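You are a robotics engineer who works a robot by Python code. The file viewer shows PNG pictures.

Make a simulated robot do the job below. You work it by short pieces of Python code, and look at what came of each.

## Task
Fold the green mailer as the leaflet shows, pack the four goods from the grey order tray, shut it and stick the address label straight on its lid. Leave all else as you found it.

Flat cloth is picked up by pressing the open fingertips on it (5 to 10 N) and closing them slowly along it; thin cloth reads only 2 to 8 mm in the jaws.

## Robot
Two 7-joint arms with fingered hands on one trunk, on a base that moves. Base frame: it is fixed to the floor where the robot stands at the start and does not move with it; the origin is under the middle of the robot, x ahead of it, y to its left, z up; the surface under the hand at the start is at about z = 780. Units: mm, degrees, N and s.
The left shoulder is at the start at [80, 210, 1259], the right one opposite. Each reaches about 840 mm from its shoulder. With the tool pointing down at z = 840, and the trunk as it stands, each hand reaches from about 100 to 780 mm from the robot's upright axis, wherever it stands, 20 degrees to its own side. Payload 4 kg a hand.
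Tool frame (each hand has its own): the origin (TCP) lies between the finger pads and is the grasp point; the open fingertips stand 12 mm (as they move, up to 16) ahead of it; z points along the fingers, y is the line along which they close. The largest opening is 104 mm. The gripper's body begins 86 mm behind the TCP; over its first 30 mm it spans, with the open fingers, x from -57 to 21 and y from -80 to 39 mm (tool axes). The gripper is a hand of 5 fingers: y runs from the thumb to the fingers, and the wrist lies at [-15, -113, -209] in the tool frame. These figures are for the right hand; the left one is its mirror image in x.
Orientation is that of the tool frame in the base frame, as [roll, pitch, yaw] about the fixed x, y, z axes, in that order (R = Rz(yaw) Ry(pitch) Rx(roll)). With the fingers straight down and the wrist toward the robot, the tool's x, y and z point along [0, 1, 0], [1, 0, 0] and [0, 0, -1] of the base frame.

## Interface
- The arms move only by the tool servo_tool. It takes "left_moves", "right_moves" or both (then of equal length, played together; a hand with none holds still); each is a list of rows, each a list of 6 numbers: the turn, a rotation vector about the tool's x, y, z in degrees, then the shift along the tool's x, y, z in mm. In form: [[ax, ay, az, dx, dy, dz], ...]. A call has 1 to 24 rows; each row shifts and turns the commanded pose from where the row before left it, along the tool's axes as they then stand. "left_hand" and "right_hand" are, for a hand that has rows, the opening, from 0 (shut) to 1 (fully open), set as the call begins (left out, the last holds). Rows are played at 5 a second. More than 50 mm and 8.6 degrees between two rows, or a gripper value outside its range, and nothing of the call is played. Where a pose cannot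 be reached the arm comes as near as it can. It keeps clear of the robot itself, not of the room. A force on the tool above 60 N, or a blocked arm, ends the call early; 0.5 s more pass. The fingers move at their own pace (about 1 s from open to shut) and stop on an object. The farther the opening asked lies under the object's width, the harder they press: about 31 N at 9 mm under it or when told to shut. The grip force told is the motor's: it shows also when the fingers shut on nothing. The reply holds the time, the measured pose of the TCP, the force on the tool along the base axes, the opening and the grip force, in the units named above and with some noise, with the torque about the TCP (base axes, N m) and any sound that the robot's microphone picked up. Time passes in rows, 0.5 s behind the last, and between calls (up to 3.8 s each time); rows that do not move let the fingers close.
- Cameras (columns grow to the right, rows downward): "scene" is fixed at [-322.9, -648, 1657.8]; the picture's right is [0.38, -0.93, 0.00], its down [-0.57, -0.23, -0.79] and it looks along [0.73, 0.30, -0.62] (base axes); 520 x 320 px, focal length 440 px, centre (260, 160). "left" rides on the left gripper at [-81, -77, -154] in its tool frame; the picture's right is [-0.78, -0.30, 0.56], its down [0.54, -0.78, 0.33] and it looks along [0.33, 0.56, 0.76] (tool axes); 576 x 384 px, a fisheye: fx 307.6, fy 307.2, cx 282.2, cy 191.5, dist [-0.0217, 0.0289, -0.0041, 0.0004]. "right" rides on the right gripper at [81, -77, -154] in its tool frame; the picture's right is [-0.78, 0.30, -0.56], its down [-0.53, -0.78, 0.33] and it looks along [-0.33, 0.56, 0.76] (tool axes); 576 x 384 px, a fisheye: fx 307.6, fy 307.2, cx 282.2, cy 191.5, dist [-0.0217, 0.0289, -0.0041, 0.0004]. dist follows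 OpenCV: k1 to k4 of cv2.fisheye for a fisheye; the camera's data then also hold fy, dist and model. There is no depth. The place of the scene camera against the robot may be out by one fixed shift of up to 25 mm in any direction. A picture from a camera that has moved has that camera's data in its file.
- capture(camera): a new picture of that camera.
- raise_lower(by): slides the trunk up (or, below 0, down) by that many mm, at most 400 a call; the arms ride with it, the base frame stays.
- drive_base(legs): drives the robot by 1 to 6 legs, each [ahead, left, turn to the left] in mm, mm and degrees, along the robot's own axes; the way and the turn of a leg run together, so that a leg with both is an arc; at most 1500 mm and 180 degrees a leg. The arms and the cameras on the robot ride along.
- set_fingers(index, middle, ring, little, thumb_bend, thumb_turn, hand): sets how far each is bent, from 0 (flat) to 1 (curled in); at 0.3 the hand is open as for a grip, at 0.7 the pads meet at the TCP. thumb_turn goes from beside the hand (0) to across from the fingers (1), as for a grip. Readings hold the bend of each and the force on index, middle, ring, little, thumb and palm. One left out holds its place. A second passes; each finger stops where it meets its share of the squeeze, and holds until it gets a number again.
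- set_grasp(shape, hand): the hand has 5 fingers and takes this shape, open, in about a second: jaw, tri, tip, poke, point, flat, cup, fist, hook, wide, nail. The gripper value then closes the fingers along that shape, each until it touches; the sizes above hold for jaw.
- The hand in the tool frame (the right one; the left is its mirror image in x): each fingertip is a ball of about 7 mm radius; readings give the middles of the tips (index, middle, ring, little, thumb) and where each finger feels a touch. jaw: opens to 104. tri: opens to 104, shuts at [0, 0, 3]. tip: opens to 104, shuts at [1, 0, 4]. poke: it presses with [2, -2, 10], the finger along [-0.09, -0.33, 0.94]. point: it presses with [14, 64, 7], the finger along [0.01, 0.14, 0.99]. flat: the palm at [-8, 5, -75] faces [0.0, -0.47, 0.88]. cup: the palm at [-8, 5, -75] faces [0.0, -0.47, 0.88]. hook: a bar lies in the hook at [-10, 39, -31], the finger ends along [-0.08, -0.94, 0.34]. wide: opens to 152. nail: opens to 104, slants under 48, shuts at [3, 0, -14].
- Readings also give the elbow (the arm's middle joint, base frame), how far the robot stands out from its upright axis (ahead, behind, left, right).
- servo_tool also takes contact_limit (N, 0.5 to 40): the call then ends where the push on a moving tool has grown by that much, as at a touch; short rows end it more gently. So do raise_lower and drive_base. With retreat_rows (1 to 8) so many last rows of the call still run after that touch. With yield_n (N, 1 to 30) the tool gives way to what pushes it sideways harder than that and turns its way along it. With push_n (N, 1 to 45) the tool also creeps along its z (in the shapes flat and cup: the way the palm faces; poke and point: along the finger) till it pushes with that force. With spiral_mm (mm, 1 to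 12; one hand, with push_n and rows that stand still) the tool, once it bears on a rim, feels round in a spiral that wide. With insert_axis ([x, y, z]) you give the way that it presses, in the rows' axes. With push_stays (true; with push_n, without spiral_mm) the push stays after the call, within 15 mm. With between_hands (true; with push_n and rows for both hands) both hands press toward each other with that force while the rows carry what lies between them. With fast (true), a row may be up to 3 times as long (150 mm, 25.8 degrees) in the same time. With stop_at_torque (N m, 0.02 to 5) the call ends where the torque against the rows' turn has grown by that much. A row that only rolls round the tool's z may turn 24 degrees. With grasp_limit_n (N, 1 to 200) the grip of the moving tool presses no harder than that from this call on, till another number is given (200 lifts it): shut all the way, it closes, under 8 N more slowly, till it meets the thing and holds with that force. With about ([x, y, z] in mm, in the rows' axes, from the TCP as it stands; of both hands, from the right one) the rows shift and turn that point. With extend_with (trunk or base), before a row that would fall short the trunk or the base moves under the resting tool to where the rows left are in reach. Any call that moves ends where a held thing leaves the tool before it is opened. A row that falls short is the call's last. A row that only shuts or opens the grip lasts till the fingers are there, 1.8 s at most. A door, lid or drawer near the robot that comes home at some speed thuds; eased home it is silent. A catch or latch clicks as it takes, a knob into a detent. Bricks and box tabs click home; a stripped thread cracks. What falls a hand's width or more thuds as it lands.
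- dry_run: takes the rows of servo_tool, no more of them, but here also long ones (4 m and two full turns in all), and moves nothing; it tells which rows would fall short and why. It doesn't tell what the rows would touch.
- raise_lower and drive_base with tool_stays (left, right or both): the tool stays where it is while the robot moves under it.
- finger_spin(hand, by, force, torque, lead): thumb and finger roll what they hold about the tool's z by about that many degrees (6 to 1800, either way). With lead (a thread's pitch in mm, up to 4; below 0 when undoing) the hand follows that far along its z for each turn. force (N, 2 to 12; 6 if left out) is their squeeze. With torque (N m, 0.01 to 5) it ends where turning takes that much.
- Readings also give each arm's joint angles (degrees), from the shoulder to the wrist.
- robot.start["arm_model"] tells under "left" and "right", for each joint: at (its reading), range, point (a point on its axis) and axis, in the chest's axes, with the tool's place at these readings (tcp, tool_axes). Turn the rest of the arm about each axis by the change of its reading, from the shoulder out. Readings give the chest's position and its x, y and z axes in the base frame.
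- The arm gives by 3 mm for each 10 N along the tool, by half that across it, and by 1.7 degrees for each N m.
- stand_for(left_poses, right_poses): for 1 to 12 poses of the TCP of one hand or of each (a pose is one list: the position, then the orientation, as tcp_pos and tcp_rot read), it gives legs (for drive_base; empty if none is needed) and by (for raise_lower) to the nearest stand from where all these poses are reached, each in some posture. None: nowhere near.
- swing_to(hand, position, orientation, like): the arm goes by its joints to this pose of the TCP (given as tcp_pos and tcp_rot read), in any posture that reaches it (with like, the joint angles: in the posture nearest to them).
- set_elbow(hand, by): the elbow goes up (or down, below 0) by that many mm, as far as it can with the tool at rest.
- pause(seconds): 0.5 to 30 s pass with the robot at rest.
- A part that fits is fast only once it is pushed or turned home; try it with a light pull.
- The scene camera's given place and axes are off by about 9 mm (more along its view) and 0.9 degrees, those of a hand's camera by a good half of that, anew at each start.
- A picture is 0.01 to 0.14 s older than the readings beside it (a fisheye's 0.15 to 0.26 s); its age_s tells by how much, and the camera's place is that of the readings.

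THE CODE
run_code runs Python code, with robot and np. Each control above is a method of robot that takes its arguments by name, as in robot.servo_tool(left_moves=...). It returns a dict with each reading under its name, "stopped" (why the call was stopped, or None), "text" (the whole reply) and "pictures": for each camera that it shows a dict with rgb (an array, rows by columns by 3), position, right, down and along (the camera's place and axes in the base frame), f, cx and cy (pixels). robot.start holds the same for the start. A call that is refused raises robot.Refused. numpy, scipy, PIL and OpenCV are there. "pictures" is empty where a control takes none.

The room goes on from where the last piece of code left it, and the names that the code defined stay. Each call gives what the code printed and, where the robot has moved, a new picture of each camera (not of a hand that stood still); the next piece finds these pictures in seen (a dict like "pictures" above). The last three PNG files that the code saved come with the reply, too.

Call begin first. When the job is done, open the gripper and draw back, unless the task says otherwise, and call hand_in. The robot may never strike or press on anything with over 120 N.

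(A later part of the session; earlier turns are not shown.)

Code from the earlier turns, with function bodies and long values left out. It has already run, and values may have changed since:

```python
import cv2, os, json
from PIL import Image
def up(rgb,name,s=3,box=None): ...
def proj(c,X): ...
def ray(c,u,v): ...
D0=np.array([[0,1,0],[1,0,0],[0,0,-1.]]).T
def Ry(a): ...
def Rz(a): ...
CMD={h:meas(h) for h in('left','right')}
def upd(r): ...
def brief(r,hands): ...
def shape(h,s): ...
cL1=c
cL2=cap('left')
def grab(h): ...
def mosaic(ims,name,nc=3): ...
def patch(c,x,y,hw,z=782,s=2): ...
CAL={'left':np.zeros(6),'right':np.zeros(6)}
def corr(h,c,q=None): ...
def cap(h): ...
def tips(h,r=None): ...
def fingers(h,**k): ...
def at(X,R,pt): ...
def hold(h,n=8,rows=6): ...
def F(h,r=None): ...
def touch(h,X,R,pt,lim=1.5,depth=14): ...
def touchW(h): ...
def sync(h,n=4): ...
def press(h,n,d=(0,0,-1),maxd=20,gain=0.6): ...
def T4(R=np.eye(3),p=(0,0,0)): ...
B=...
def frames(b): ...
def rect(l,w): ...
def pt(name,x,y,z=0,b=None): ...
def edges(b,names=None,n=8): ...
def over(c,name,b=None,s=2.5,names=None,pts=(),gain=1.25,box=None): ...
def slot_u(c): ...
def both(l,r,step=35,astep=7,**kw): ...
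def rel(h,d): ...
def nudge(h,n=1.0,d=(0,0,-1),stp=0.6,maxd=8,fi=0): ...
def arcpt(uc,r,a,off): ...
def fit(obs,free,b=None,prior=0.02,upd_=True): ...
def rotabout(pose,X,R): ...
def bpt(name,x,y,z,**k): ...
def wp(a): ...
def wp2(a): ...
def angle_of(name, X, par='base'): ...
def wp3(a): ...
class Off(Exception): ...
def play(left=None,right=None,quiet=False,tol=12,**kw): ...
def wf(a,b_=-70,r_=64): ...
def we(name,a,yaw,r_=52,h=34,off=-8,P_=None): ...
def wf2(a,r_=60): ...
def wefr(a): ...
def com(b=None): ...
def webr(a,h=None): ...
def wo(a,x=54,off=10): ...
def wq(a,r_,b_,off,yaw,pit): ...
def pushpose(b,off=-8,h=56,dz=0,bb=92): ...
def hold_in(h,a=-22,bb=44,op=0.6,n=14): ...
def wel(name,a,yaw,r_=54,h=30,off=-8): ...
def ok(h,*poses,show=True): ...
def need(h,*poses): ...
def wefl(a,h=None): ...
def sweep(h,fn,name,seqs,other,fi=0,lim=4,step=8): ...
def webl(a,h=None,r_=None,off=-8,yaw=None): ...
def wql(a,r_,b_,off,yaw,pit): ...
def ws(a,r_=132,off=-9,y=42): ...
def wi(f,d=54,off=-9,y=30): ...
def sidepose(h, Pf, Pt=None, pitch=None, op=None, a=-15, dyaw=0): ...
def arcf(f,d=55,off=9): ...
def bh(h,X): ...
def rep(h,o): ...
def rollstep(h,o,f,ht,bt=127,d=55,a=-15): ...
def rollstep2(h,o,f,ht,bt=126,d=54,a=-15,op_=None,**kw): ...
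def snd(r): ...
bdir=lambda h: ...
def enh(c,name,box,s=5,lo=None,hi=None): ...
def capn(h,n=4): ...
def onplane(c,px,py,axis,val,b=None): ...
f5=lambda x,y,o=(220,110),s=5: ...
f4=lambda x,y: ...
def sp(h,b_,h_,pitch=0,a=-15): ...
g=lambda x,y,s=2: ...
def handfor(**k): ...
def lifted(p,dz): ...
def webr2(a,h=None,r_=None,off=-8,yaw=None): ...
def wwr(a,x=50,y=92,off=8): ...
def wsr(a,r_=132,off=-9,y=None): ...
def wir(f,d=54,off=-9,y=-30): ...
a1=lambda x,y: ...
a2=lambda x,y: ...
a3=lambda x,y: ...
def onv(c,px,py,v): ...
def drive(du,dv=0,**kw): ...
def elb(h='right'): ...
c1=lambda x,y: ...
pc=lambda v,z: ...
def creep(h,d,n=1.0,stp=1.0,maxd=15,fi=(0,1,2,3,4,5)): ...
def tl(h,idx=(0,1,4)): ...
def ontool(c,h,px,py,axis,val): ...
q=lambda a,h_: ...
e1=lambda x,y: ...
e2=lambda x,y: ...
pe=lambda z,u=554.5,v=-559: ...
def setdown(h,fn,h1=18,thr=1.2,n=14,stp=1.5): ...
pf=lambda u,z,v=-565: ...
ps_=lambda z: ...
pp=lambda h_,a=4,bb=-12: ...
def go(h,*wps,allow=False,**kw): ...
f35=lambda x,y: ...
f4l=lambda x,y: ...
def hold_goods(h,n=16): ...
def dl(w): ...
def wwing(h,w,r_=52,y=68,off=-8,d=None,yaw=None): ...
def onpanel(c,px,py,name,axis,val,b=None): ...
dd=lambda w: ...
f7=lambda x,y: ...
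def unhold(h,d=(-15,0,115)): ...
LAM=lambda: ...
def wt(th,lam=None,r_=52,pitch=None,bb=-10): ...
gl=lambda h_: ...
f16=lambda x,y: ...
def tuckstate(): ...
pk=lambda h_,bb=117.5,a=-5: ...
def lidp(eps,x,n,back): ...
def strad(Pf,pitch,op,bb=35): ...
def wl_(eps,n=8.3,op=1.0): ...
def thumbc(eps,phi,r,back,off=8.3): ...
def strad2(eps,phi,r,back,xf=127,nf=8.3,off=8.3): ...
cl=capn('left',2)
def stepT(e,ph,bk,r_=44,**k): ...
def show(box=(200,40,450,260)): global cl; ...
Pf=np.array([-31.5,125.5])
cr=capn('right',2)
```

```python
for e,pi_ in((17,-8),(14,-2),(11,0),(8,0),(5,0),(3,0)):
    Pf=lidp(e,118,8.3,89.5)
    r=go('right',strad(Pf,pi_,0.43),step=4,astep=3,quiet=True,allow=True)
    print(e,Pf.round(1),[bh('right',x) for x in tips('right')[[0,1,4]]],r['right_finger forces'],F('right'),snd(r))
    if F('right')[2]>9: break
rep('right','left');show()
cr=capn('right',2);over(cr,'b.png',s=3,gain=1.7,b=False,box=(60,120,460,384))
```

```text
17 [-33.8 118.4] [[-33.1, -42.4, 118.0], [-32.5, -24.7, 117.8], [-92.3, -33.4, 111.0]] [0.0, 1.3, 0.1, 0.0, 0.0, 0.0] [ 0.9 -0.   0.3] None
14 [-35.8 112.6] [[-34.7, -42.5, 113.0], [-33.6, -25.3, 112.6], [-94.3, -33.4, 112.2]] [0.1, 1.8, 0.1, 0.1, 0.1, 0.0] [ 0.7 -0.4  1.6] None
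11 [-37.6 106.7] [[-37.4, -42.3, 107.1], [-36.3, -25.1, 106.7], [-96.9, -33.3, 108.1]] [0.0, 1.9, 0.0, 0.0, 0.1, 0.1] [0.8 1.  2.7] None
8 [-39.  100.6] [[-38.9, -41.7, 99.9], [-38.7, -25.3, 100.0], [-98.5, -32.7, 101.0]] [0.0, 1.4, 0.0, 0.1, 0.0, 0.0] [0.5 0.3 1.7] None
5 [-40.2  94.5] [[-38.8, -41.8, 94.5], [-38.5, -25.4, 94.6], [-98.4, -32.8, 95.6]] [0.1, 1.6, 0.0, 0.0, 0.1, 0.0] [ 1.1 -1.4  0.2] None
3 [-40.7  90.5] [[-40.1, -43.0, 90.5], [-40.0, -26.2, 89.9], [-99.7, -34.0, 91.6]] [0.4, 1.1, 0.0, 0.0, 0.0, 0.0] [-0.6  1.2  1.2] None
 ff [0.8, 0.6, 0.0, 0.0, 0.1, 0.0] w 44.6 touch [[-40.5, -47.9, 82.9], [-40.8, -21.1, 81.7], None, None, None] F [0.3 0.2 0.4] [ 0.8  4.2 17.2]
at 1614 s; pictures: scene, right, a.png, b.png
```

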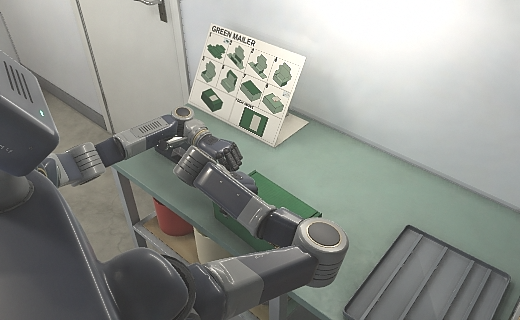

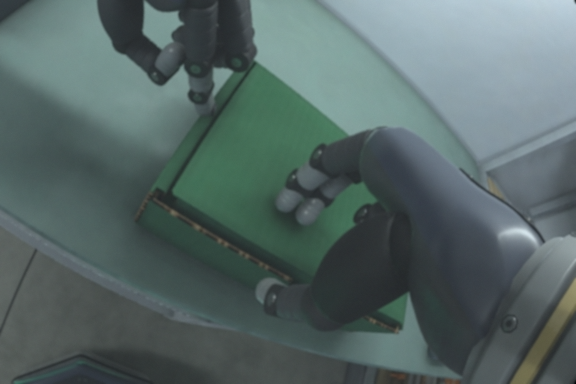

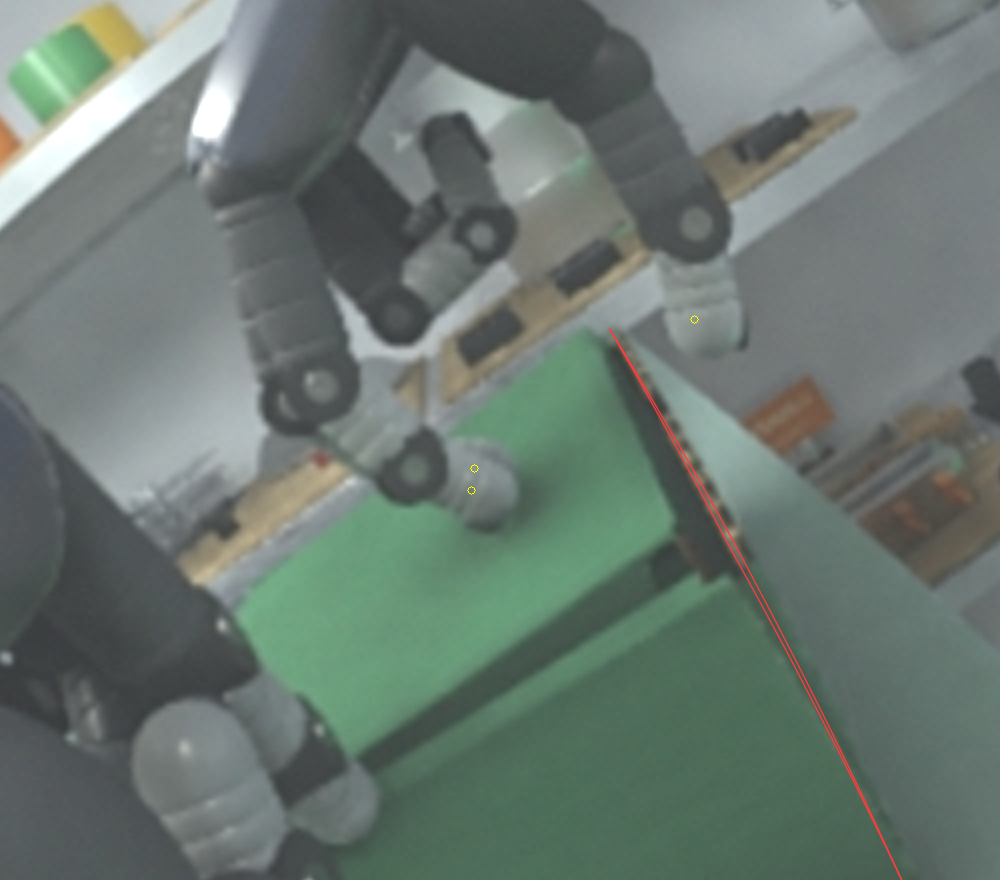

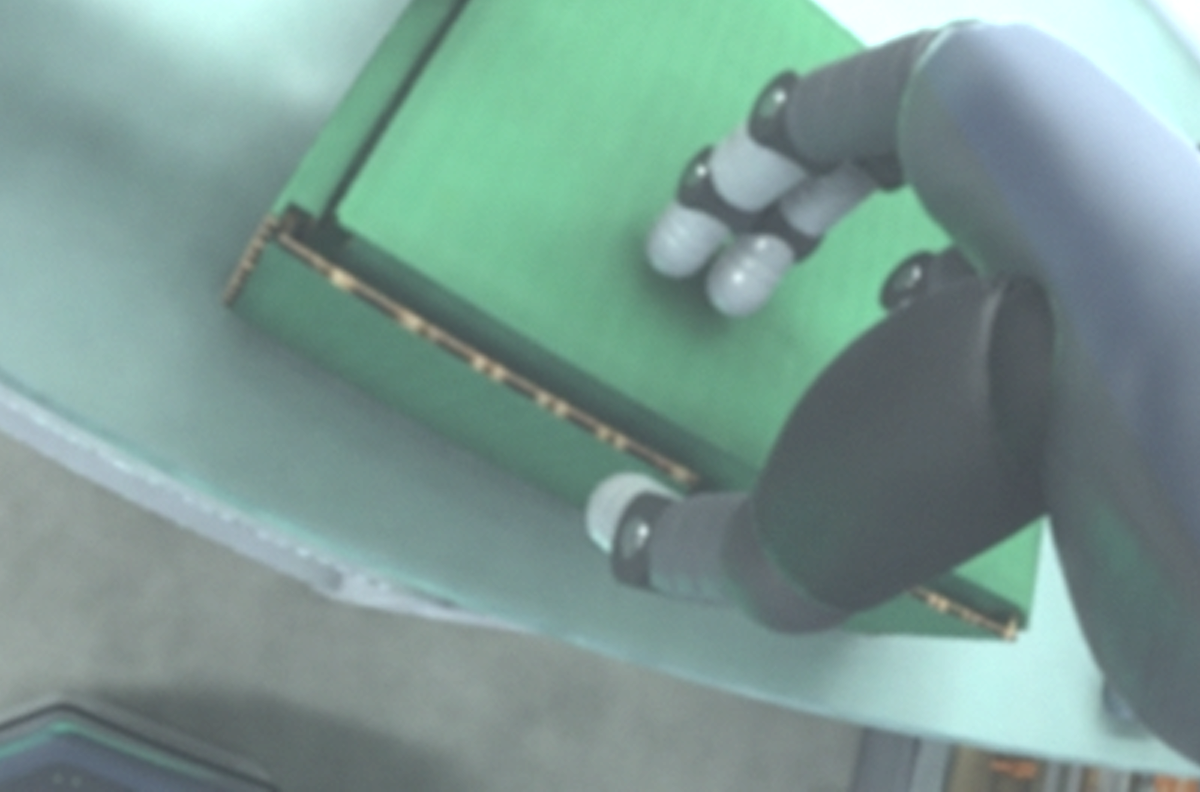

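```python
for k in range(18):
    r=play(right=[rel('right',[0,0,-1.0])],quiet=True)
    ff=r['right_finger forces']
    print(k,[bh('right',x) for x in tips('right')[[0,1]]],ff[:2],F('right'),snd(r))
    if ff[0]+ff[1]>7: break
rep('right','left');show()
cr=capn('right',2);over(cr,'b.png',s=3,gain=1.7,b=False,box=(60,120,460,384))
```

```text
0 [[-40.1, -44.0, 90.7], [-40.6, -26.0, 90.7]] [0.1, 1.5] [0.5 0.9 2.2] None
1 [[-40.0, -43.7, 88.5], [-39.4, -25.1, 87.6]] [0.0, 1.3] [-0.7 -1.6  1.4] None
2 [[-38.6, -43.8, 87.7], [-37.1, -27.3, 87.2]] [0.0, 0.0] [-0.4  0.6 -0.4] None
3 [[-39.0, -44.1, 87.3], [-37.5, -27.6, 86.7]] [0.2, 1.0] [0.3 0.3 1.5] None
4 [[-39.9, -42.9, 87.2], [-39.6, -24.8, 86.5]] [0.8, 0.5] [-0.2  0.9  1. ] None
5 [[-40.7, -42.5, 83.0], [-40.2, -25.7, 83.0]] [1.1, 0.3] [-1.  -0.4  0.8] None
6 [[-40.3, -41.3, 83.3], [-39.8, -24.5, 83.3]] [1.2, 0.1] [ 0.5 -1.1  1.2] None
7 [[-40.3, -42.7, 81.9], [-39.8, -25.9, 81.9]] [1.2, 0.0] [ 1.2 -0.7  0.4] None
8 [[-40.4, -43.6, 82.2], [-40.1, -25.2, 82.6]] [1.3, 0.0] [-0.   0.3  2. ] None
9 [[-40.0, -42.4, 80.5], [-39.6, -24.0, 80.9]] [1.2, 0.1] [-1.2 -0.7  1.7] None
10 [[-40.6, -42.0, 80.3], [-40.0, -24.0, 81.3]] [3.9, 0.0] [-0.8  0.8  4.2] None
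11 [[-39.4, -44.7, 81.0], [-37.7, -26.8, 82.2]] [2.2, 2.3] [0.4 0.  4.5] None
12 [[-38.2, -43.4, 81.9], [-39.0, -27.2, 82.2]] [4.3, 3.3] [-0.6 -0.4  8.4] None
 ff [3.1, 3.8, 0.0, 0.0, 0.0, 0.0] w 44.0 touch [[-37.9, -47.9, 73.5], [-40.0, -24.2, 73.6], None, None, None] F [-0.  -1.5  7. ] [ 0.6  4.8 16.4]
at 1622 s; pictures: scene, right, a.png, b.png
```

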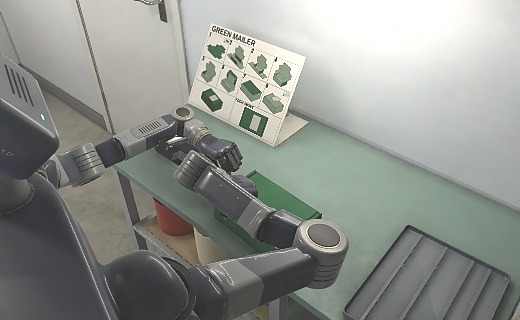

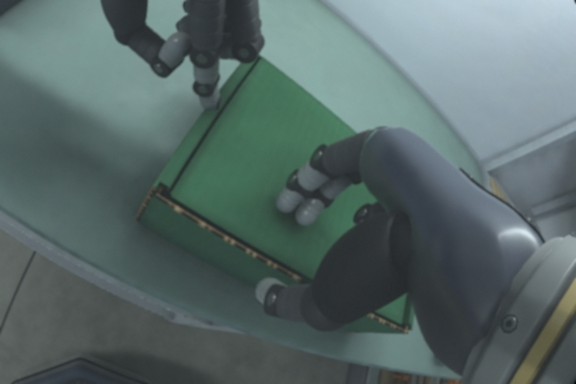

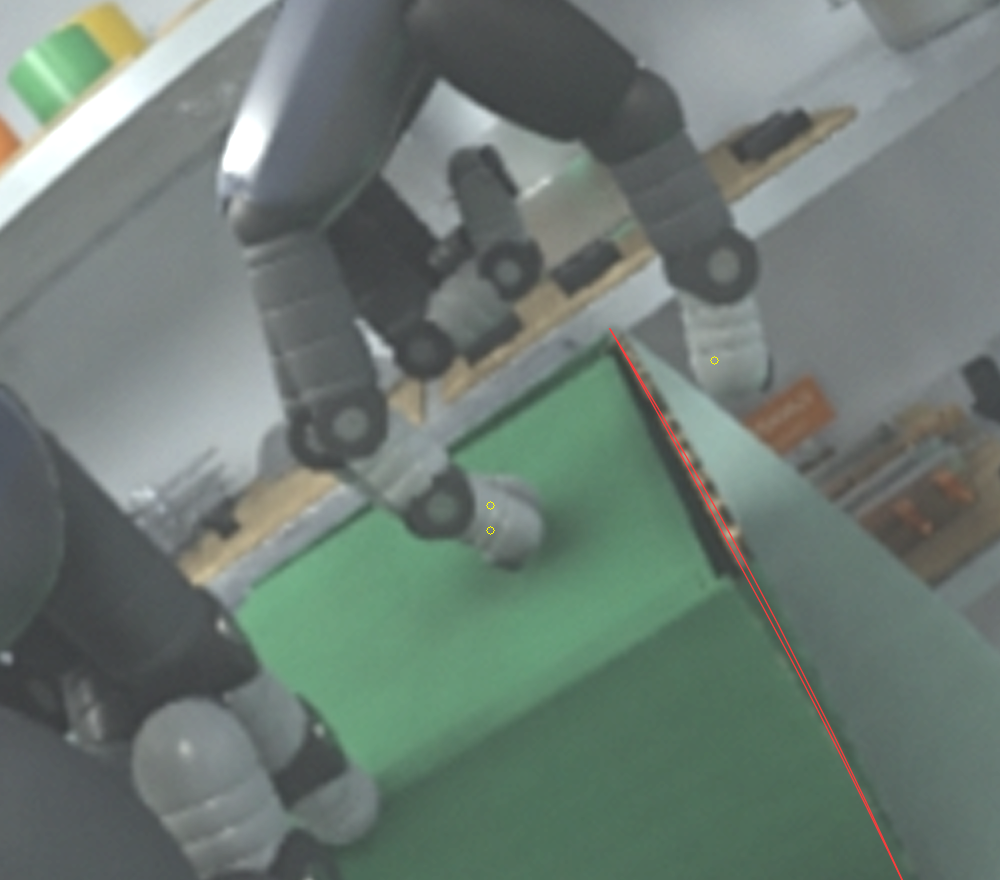

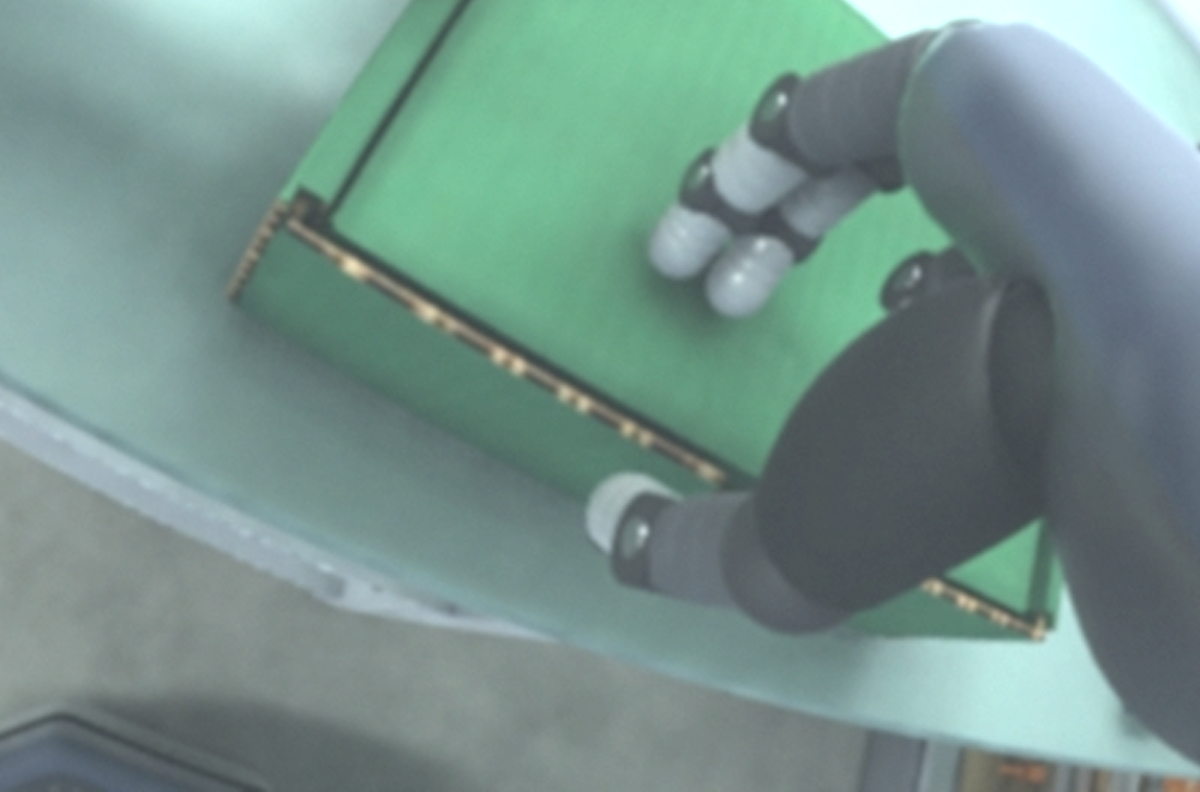

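```python
upd(robot.pause(seconds=5))
for k in range(8):
    r=play(right=[rel('right',[0,0,2.0])],quiet=True)
    ff=r['right_finger forces']
    print(k,[bh('right',x) for x in tips('right')[[0,1]]],ff[:2],F('right'),snd(r))
go('right',rel('right',[0,0,25]),step=8,quiet=True,allow=True)
rep('right','left');show()
cr=capn('right',2);over(cr,'b.png',s=3,gain=1.7,b=False,box=(60,120,460,384))
```

```text
0 [[-39.0, -42.6, 81.4], [-38.1, -25.1, 82.0]] [0.8, 3.8] [-0.3  1.6  5.8] None
1 [[-40.9, -43.8, 80.9], [-40.1, -26.5, 80.0]] [0.0, 1.1] [0.1 0.3 0.9] None
2 [[-40.2, -42.4, 82.0], [-40.2, -25.1, 82.3]] [0.1, 0.1] [-0.1 -0.   0.6] None
3 [[-40.1, -43.2, 84.8], [-39.2, -25.8, 84.9]] [0.0, 0.0] [0.6 0.1 0.3] None
4 [[-40.8, -43.1, 86.9], [-40.0, -25.7, 87.0]] [0.1, 0.0] [-0.3 -0.1 -1. ] None
5 [[-41.8, -41.9, 88.2], [-41.0, -24.5, 88.3]] [0.0, 0.0] [-0.4 -0.4  0. ] None
6 [[-41.5, -42.3, 91.3], [-40.6, -24.9, 91.4]] [0.0, 0.1] [ 0.1 -0.7  0.5] None
7 [[-40.0, -43.4, 92.7], [-39.1, -26.0, 92.8]] [0.0, 0.0] [ 0.5  0.3 -0.5] None
 ff [0.0, 0.0, 0.0, 0.1, 0.0, 0.0] w 44.6 touch [] F [-0.7  0.7  1.3] [ 0.4  3.1 16.8]
at 1633 s; pictures: scene, right, a.png, b.png
```

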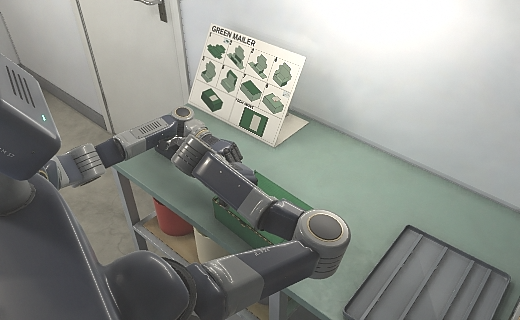

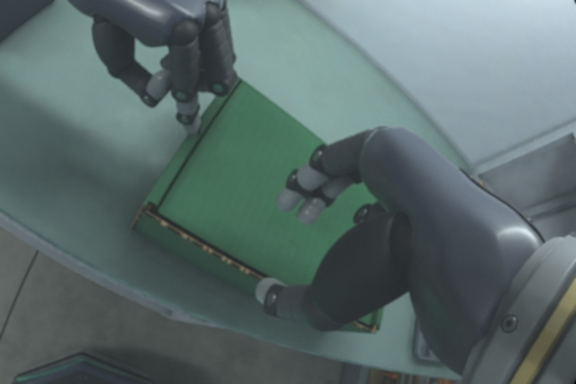

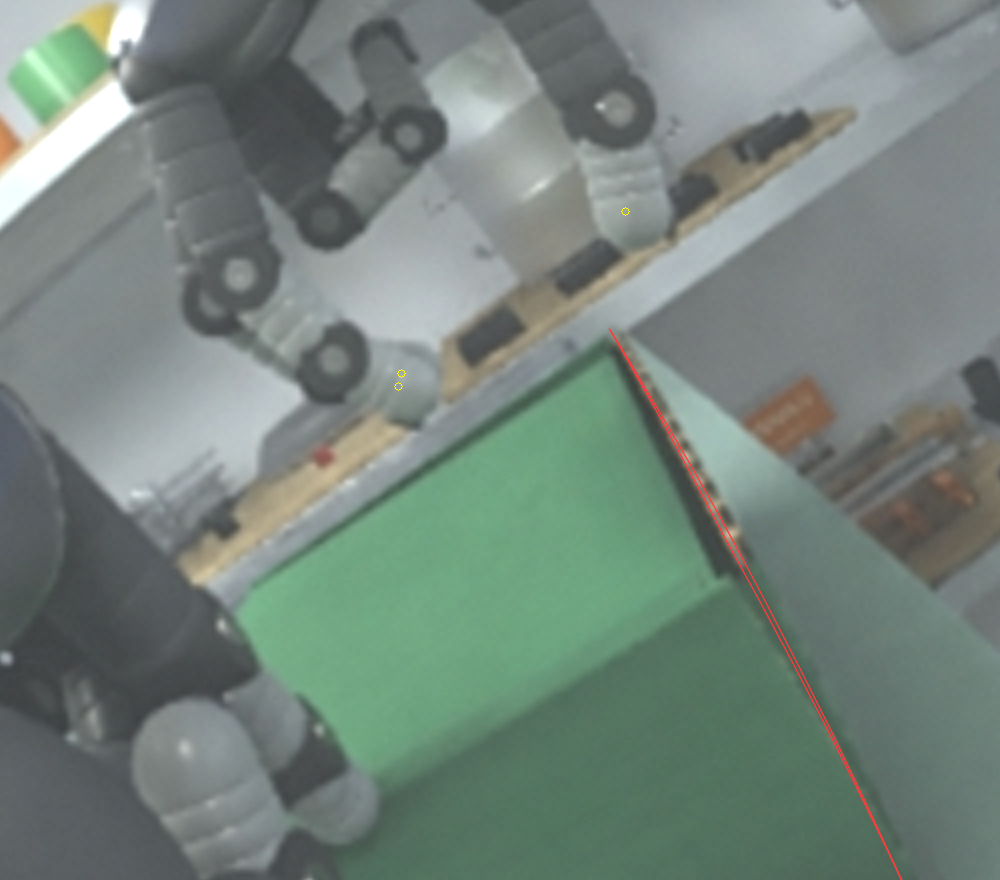

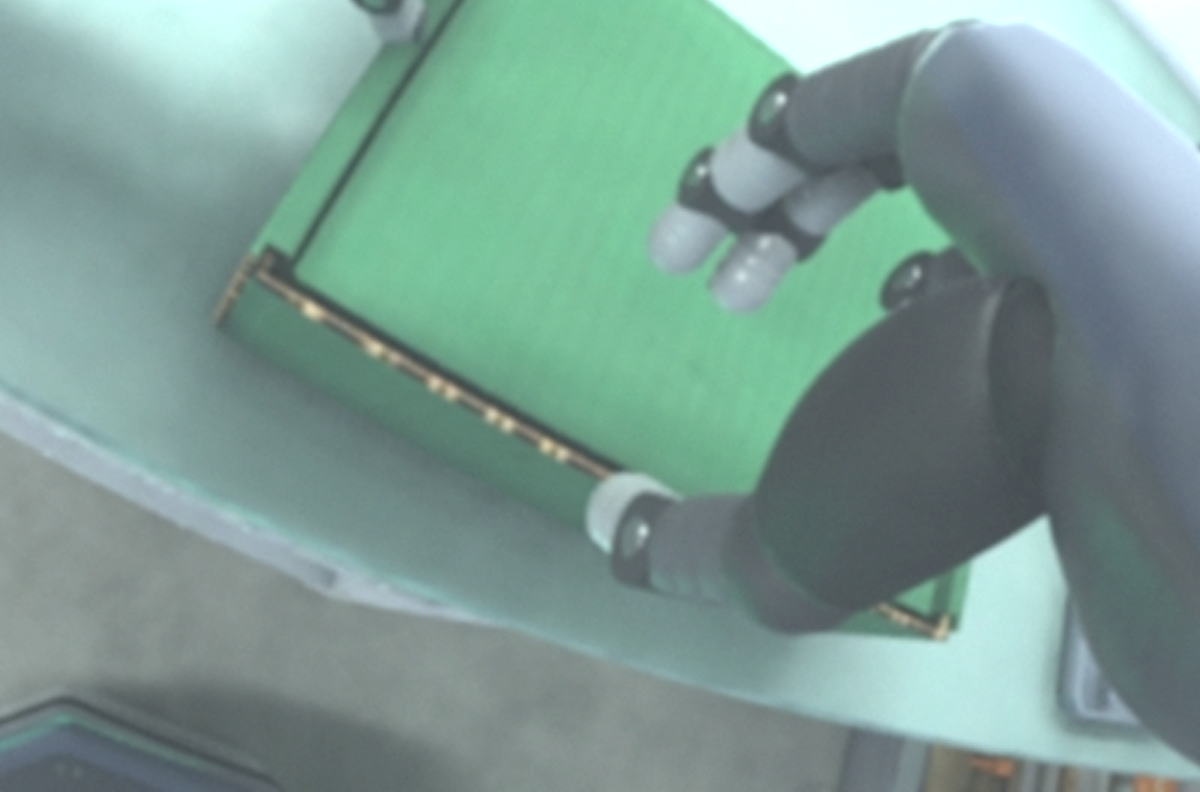

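```python
go('left',rel('left',[0,0,8]),step=2,quiet=True,allow=True)
go('left',rel('left',[0,20,70]),step=20,quiet=True,allow=True)
X=rel('right',[0,-70,70]);need('right',X);go('right',X,step=25,quiet=True)
B.update(back=90,lid=91,tuck=88)
cl=capn('left',3);cr=capn('right',3)
over(cl,'a.png',s=2.5,b=False,gain=1.3);over(cr,'b.png',s=2.5,b=False,gain=1.3)
print(CMD['left'][0],CMD['right'][0],elb('right'))
```

```text
every row is in reach
[503.3 -55.8 931. ] [ 429.7 -230.5  974. ] [ 306. -531. 1102.]
at 1638 s; pictures: scene, right, left, a.png, b.png
```

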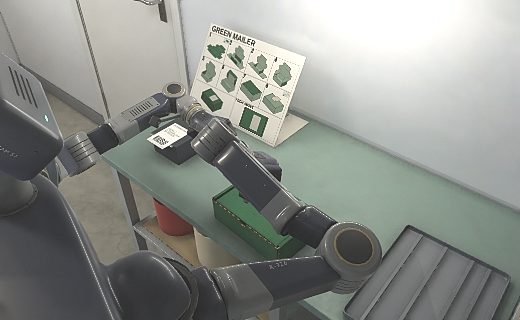

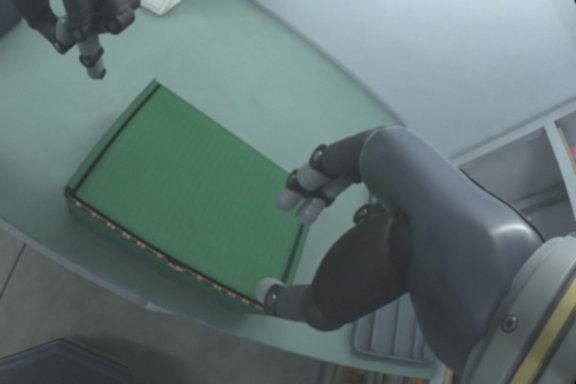

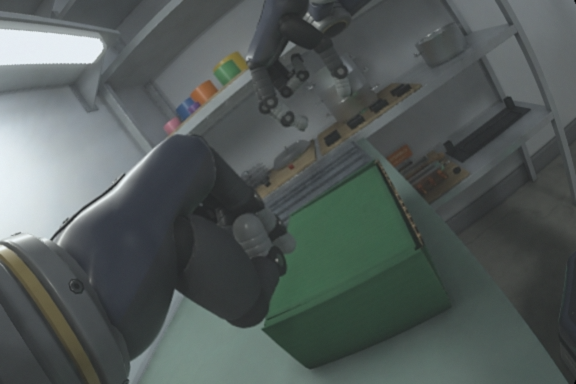

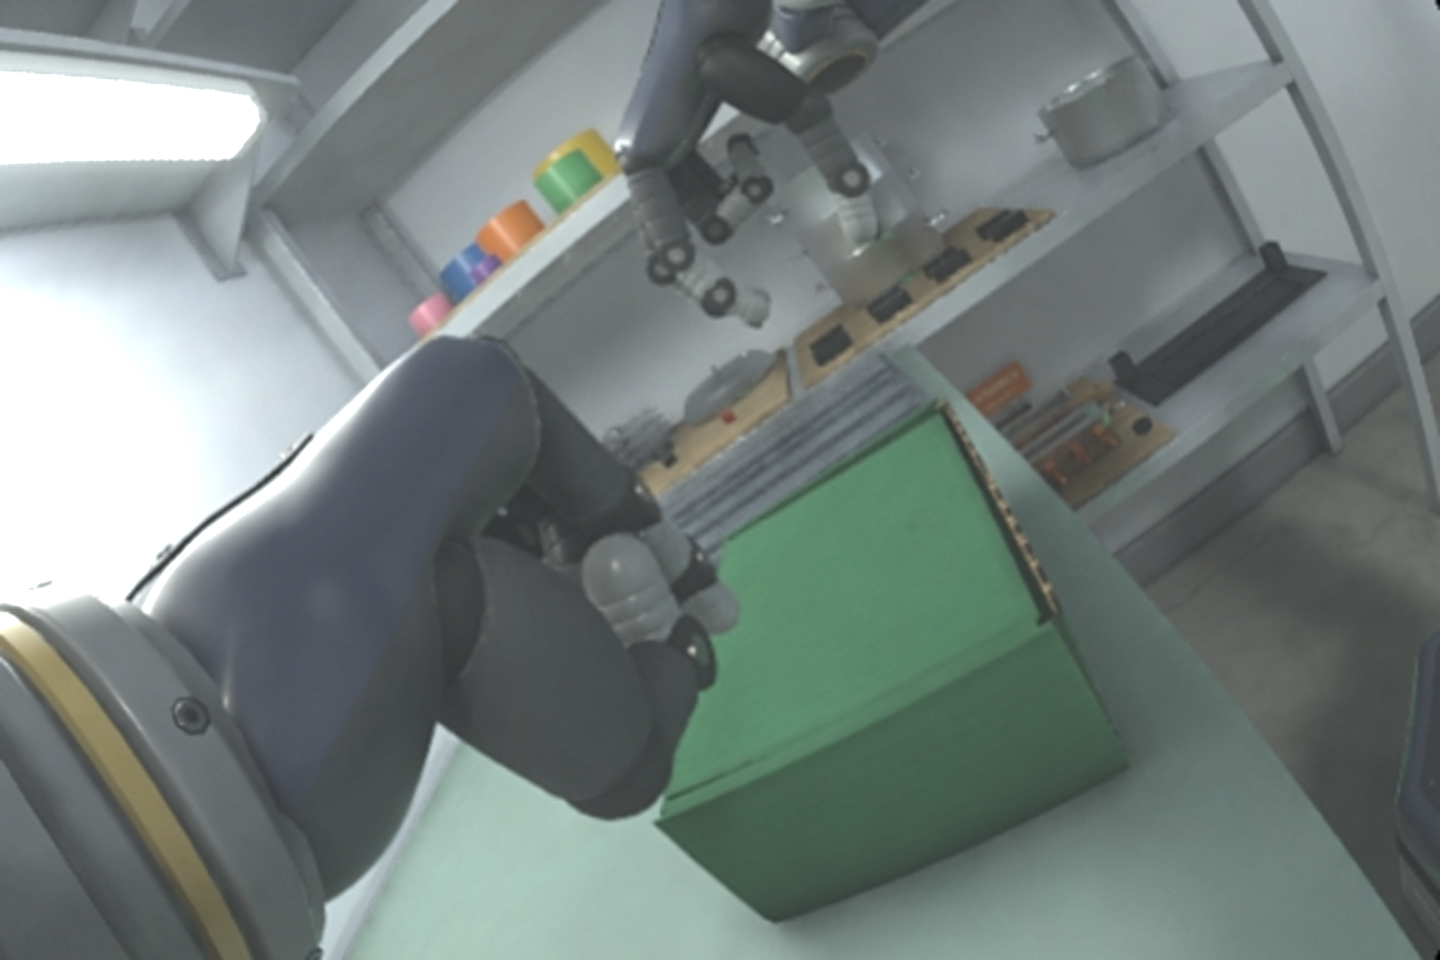

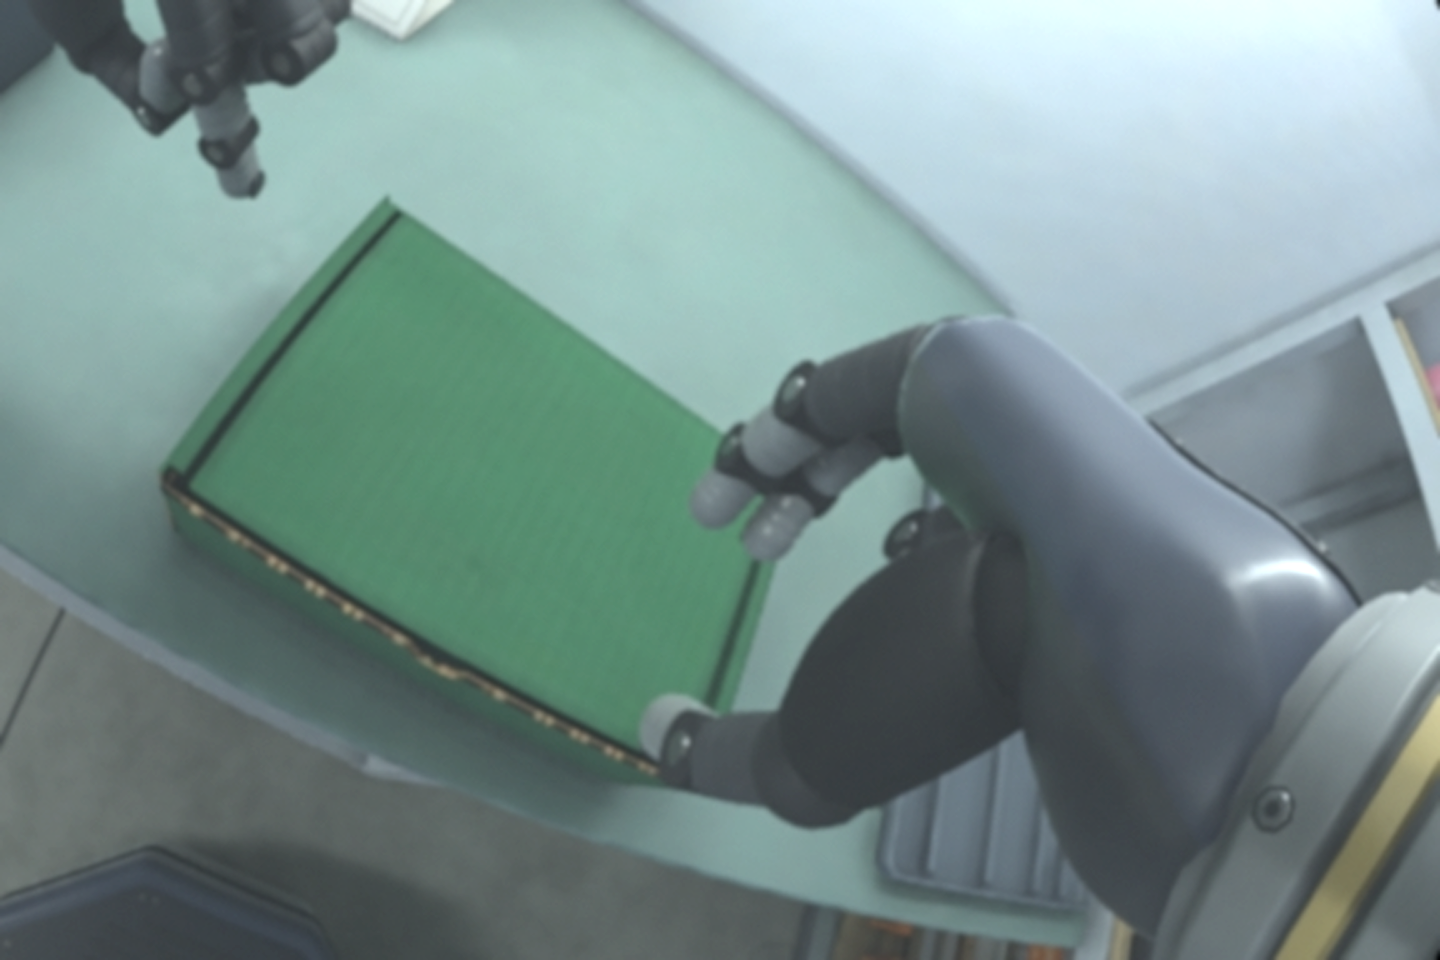

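```python
up(cL1['rgb'],'a.png',2.5);up(cL2['rgb'],'b.png',2.5)
print(cL1['position'],cL1['along'],cL2['position'],cL2['along']);print(CAL)
```

```text
[ 609.2  190.1 1091.9] [ 0.7  0.2 -0.7] [ 599.6  331.8 1041.6] [ 0.7  0.2 -0.7]
{'left': array([ 1.8,  2.2, -5.6,  0.1,  0.3, -0.4]), 'right': array([-3.7,  2.3,  5.2, -0.3,  0. ,  0.2])}
at 1638 s; pictures: a.png, b.png
```

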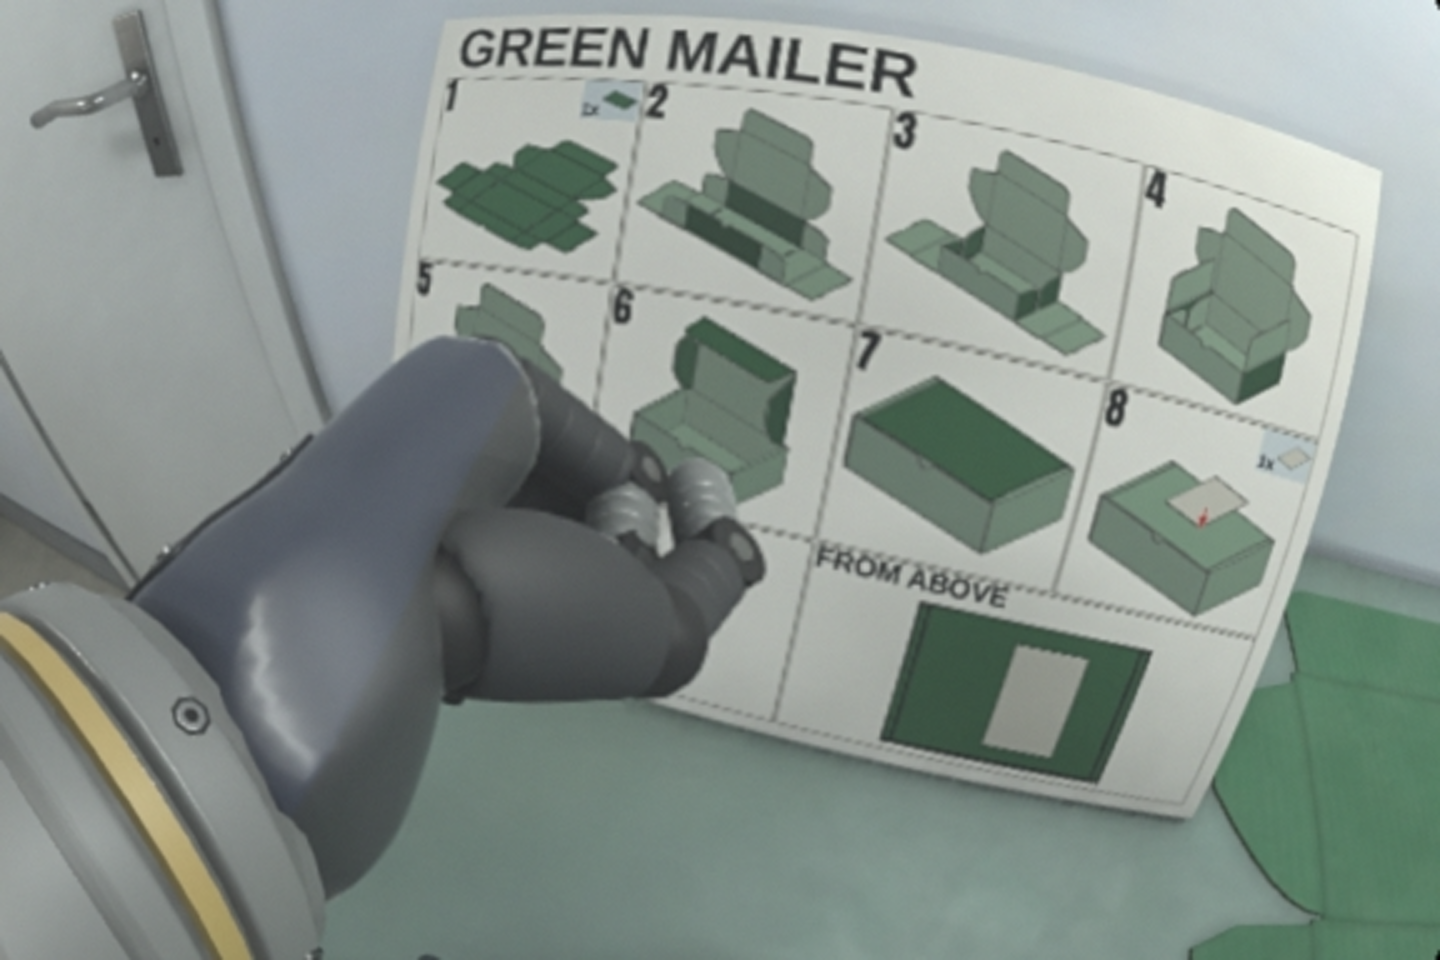

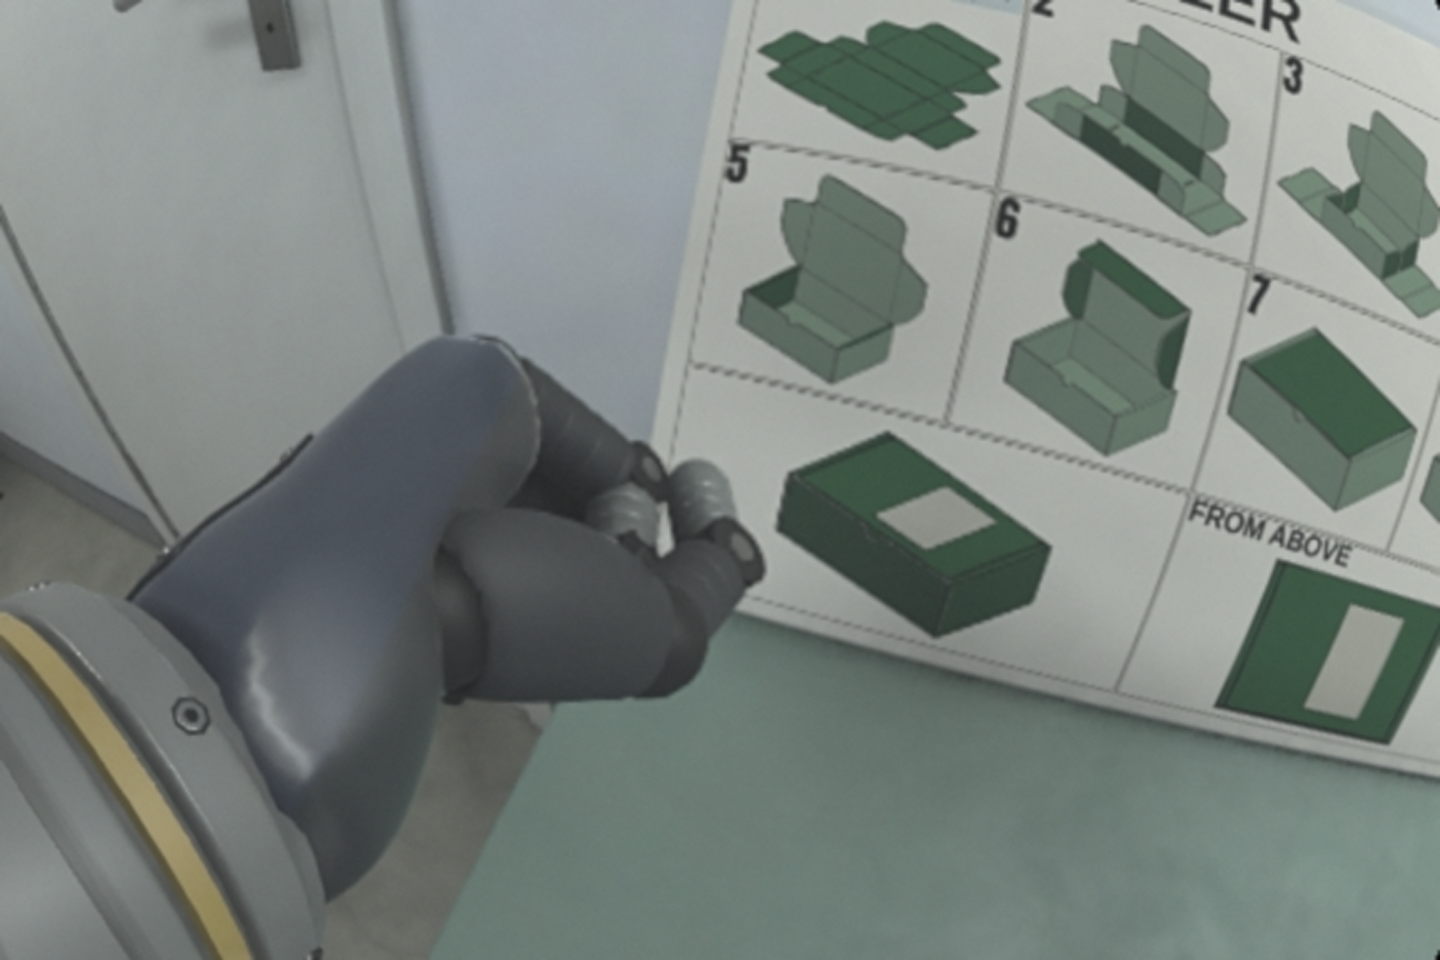

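```python
def norm_xy(c,px,py):
    d=ray(c,px,py);return np.array([d@c['right'],d@c['down']])/(d@c['along'])
cor=[(919,602),(1152,651),(1098,783),(880,739)]  # back-left, back-right, front-right, front-left
src=np.array([norm_xy(cL1,*g(x,y,2.5)) for x,y in cor],np.float32)
Wd,Dp=238,155
dst=np.array([[0,0],[Wd,0],[Wd,Dp],[0,Dp]],np.float32)
Hm=cv2.getPerspectiveTransform(dst,src)
s=4;xs=np.arange(-20*s,(Wd+20)*s)/s;ys=np.arange(-20*s,(Dp+20)*s)/s
Xg,Yg=np.meshgrid(xs,ys);q=np.stack([Xg,Yg,np.ones_like(Xg)],-1)@Hm.T;q=q/q[...,2:]
Pw=cL1['position']+100*(q[...,:1]*cL1['right']+q[...,1:2]*cL1['down']+cL1['along'])
uv=proj(cL1,Pw).astype(np.float32);im=cv2.remap(cL1['rgb'],uv[...,0],uv[...,1],cv2.INTER_CUBIC)
Image.fromarray(np.clip(im*1.4,0,255).astype(np.uint8)).save('a.png')
gr=im.mean(-1)
def cross(prof,xs):
    t=(np.percentile(prof,10)+np.percentile(prof,80))/2;i=np.where(np.diff((prof>t).astype(int))!=0)[0];return xs[i].round(1)
for y in (45,78,110): print('row',y,cross(gr[(y+20)*s-20:(y+20)*s+20].mean(0),xs))
for x in (130,145,160): print('col',x,cross(gr[:,(x+20)*s-20:(x+20)*s+20].mean(1),ys))
```

```text
row 45 [ -0.2 102.2 176.5 237.2]
row 78 [ -0.2 101.8 176.2 237.2]
row 110 [ -0.2 101.8 175.8 237.2]
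col 130 [ -0.5  20.8 134.2 156. ]
col 145 [ -0.5  20.8 134.2 156. ]
col 160 [ -0.2  21.  134.2 156. ]
at 1638 s; pictures: a.png
```

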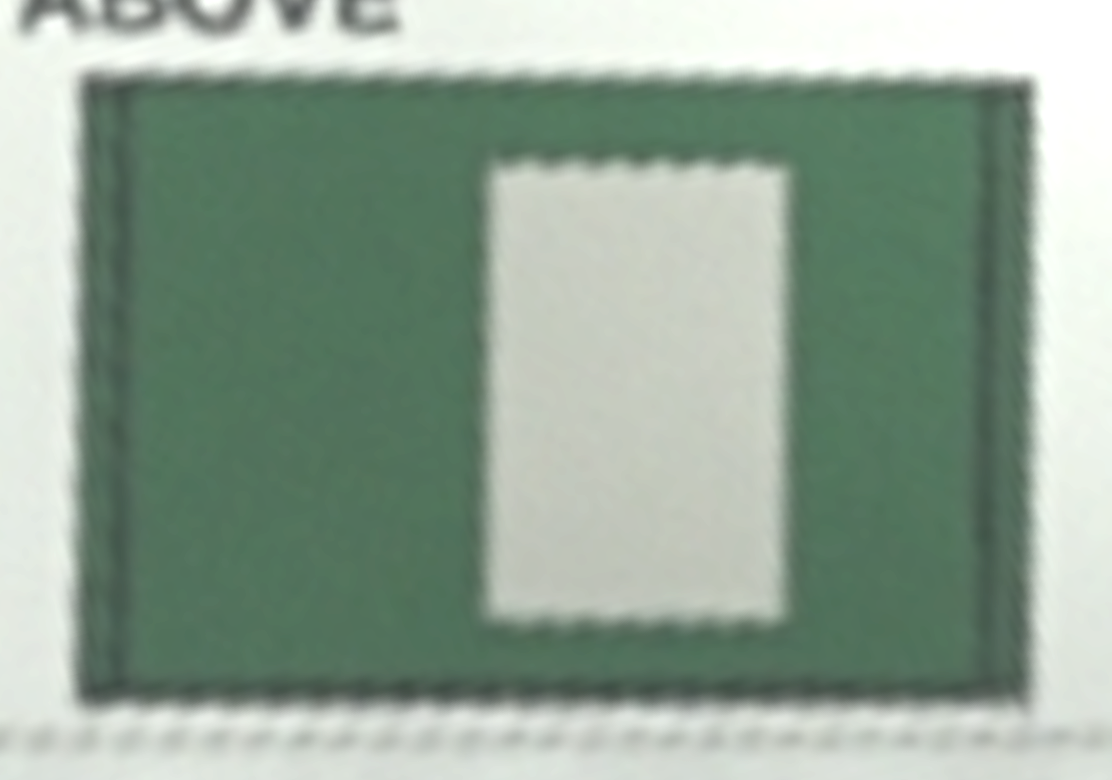

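```python
X=rel('right',[20,-100,20]);need('right',X);go('right',X,quiet=True);print(elb('right'))
X1=(np.array([470,20,1000.]),Rz(-60)@Ry(-40)@D0)
X2=(np.array([440,180,960.]),Rz(0)@Ry(-40)@D0)
need('left',X1,X2);go('left',X1,X2)
shape('left','tri')
cl=capn('left',3);over(cl,'a.png',s=2.5,b=False,gain=1.1);cD1=cl
```

```text
every row is in reach
[ 252. -605. 1093.]
every row is in reach
t=1642 stop=None
  left: p=[439.8 179.9 959.5] err=[-0.2 -0.1 -0.5] F=[0.2 0.5 0. ] w=0.1 ff=[0.1, 0.1, 0.0, 0.0, 0.0, 0.1]
  > left joints allow a turn about the tool's z of: [210.0, -90.0]
at 1643 s; pictures: scene, right, left, a.png
```

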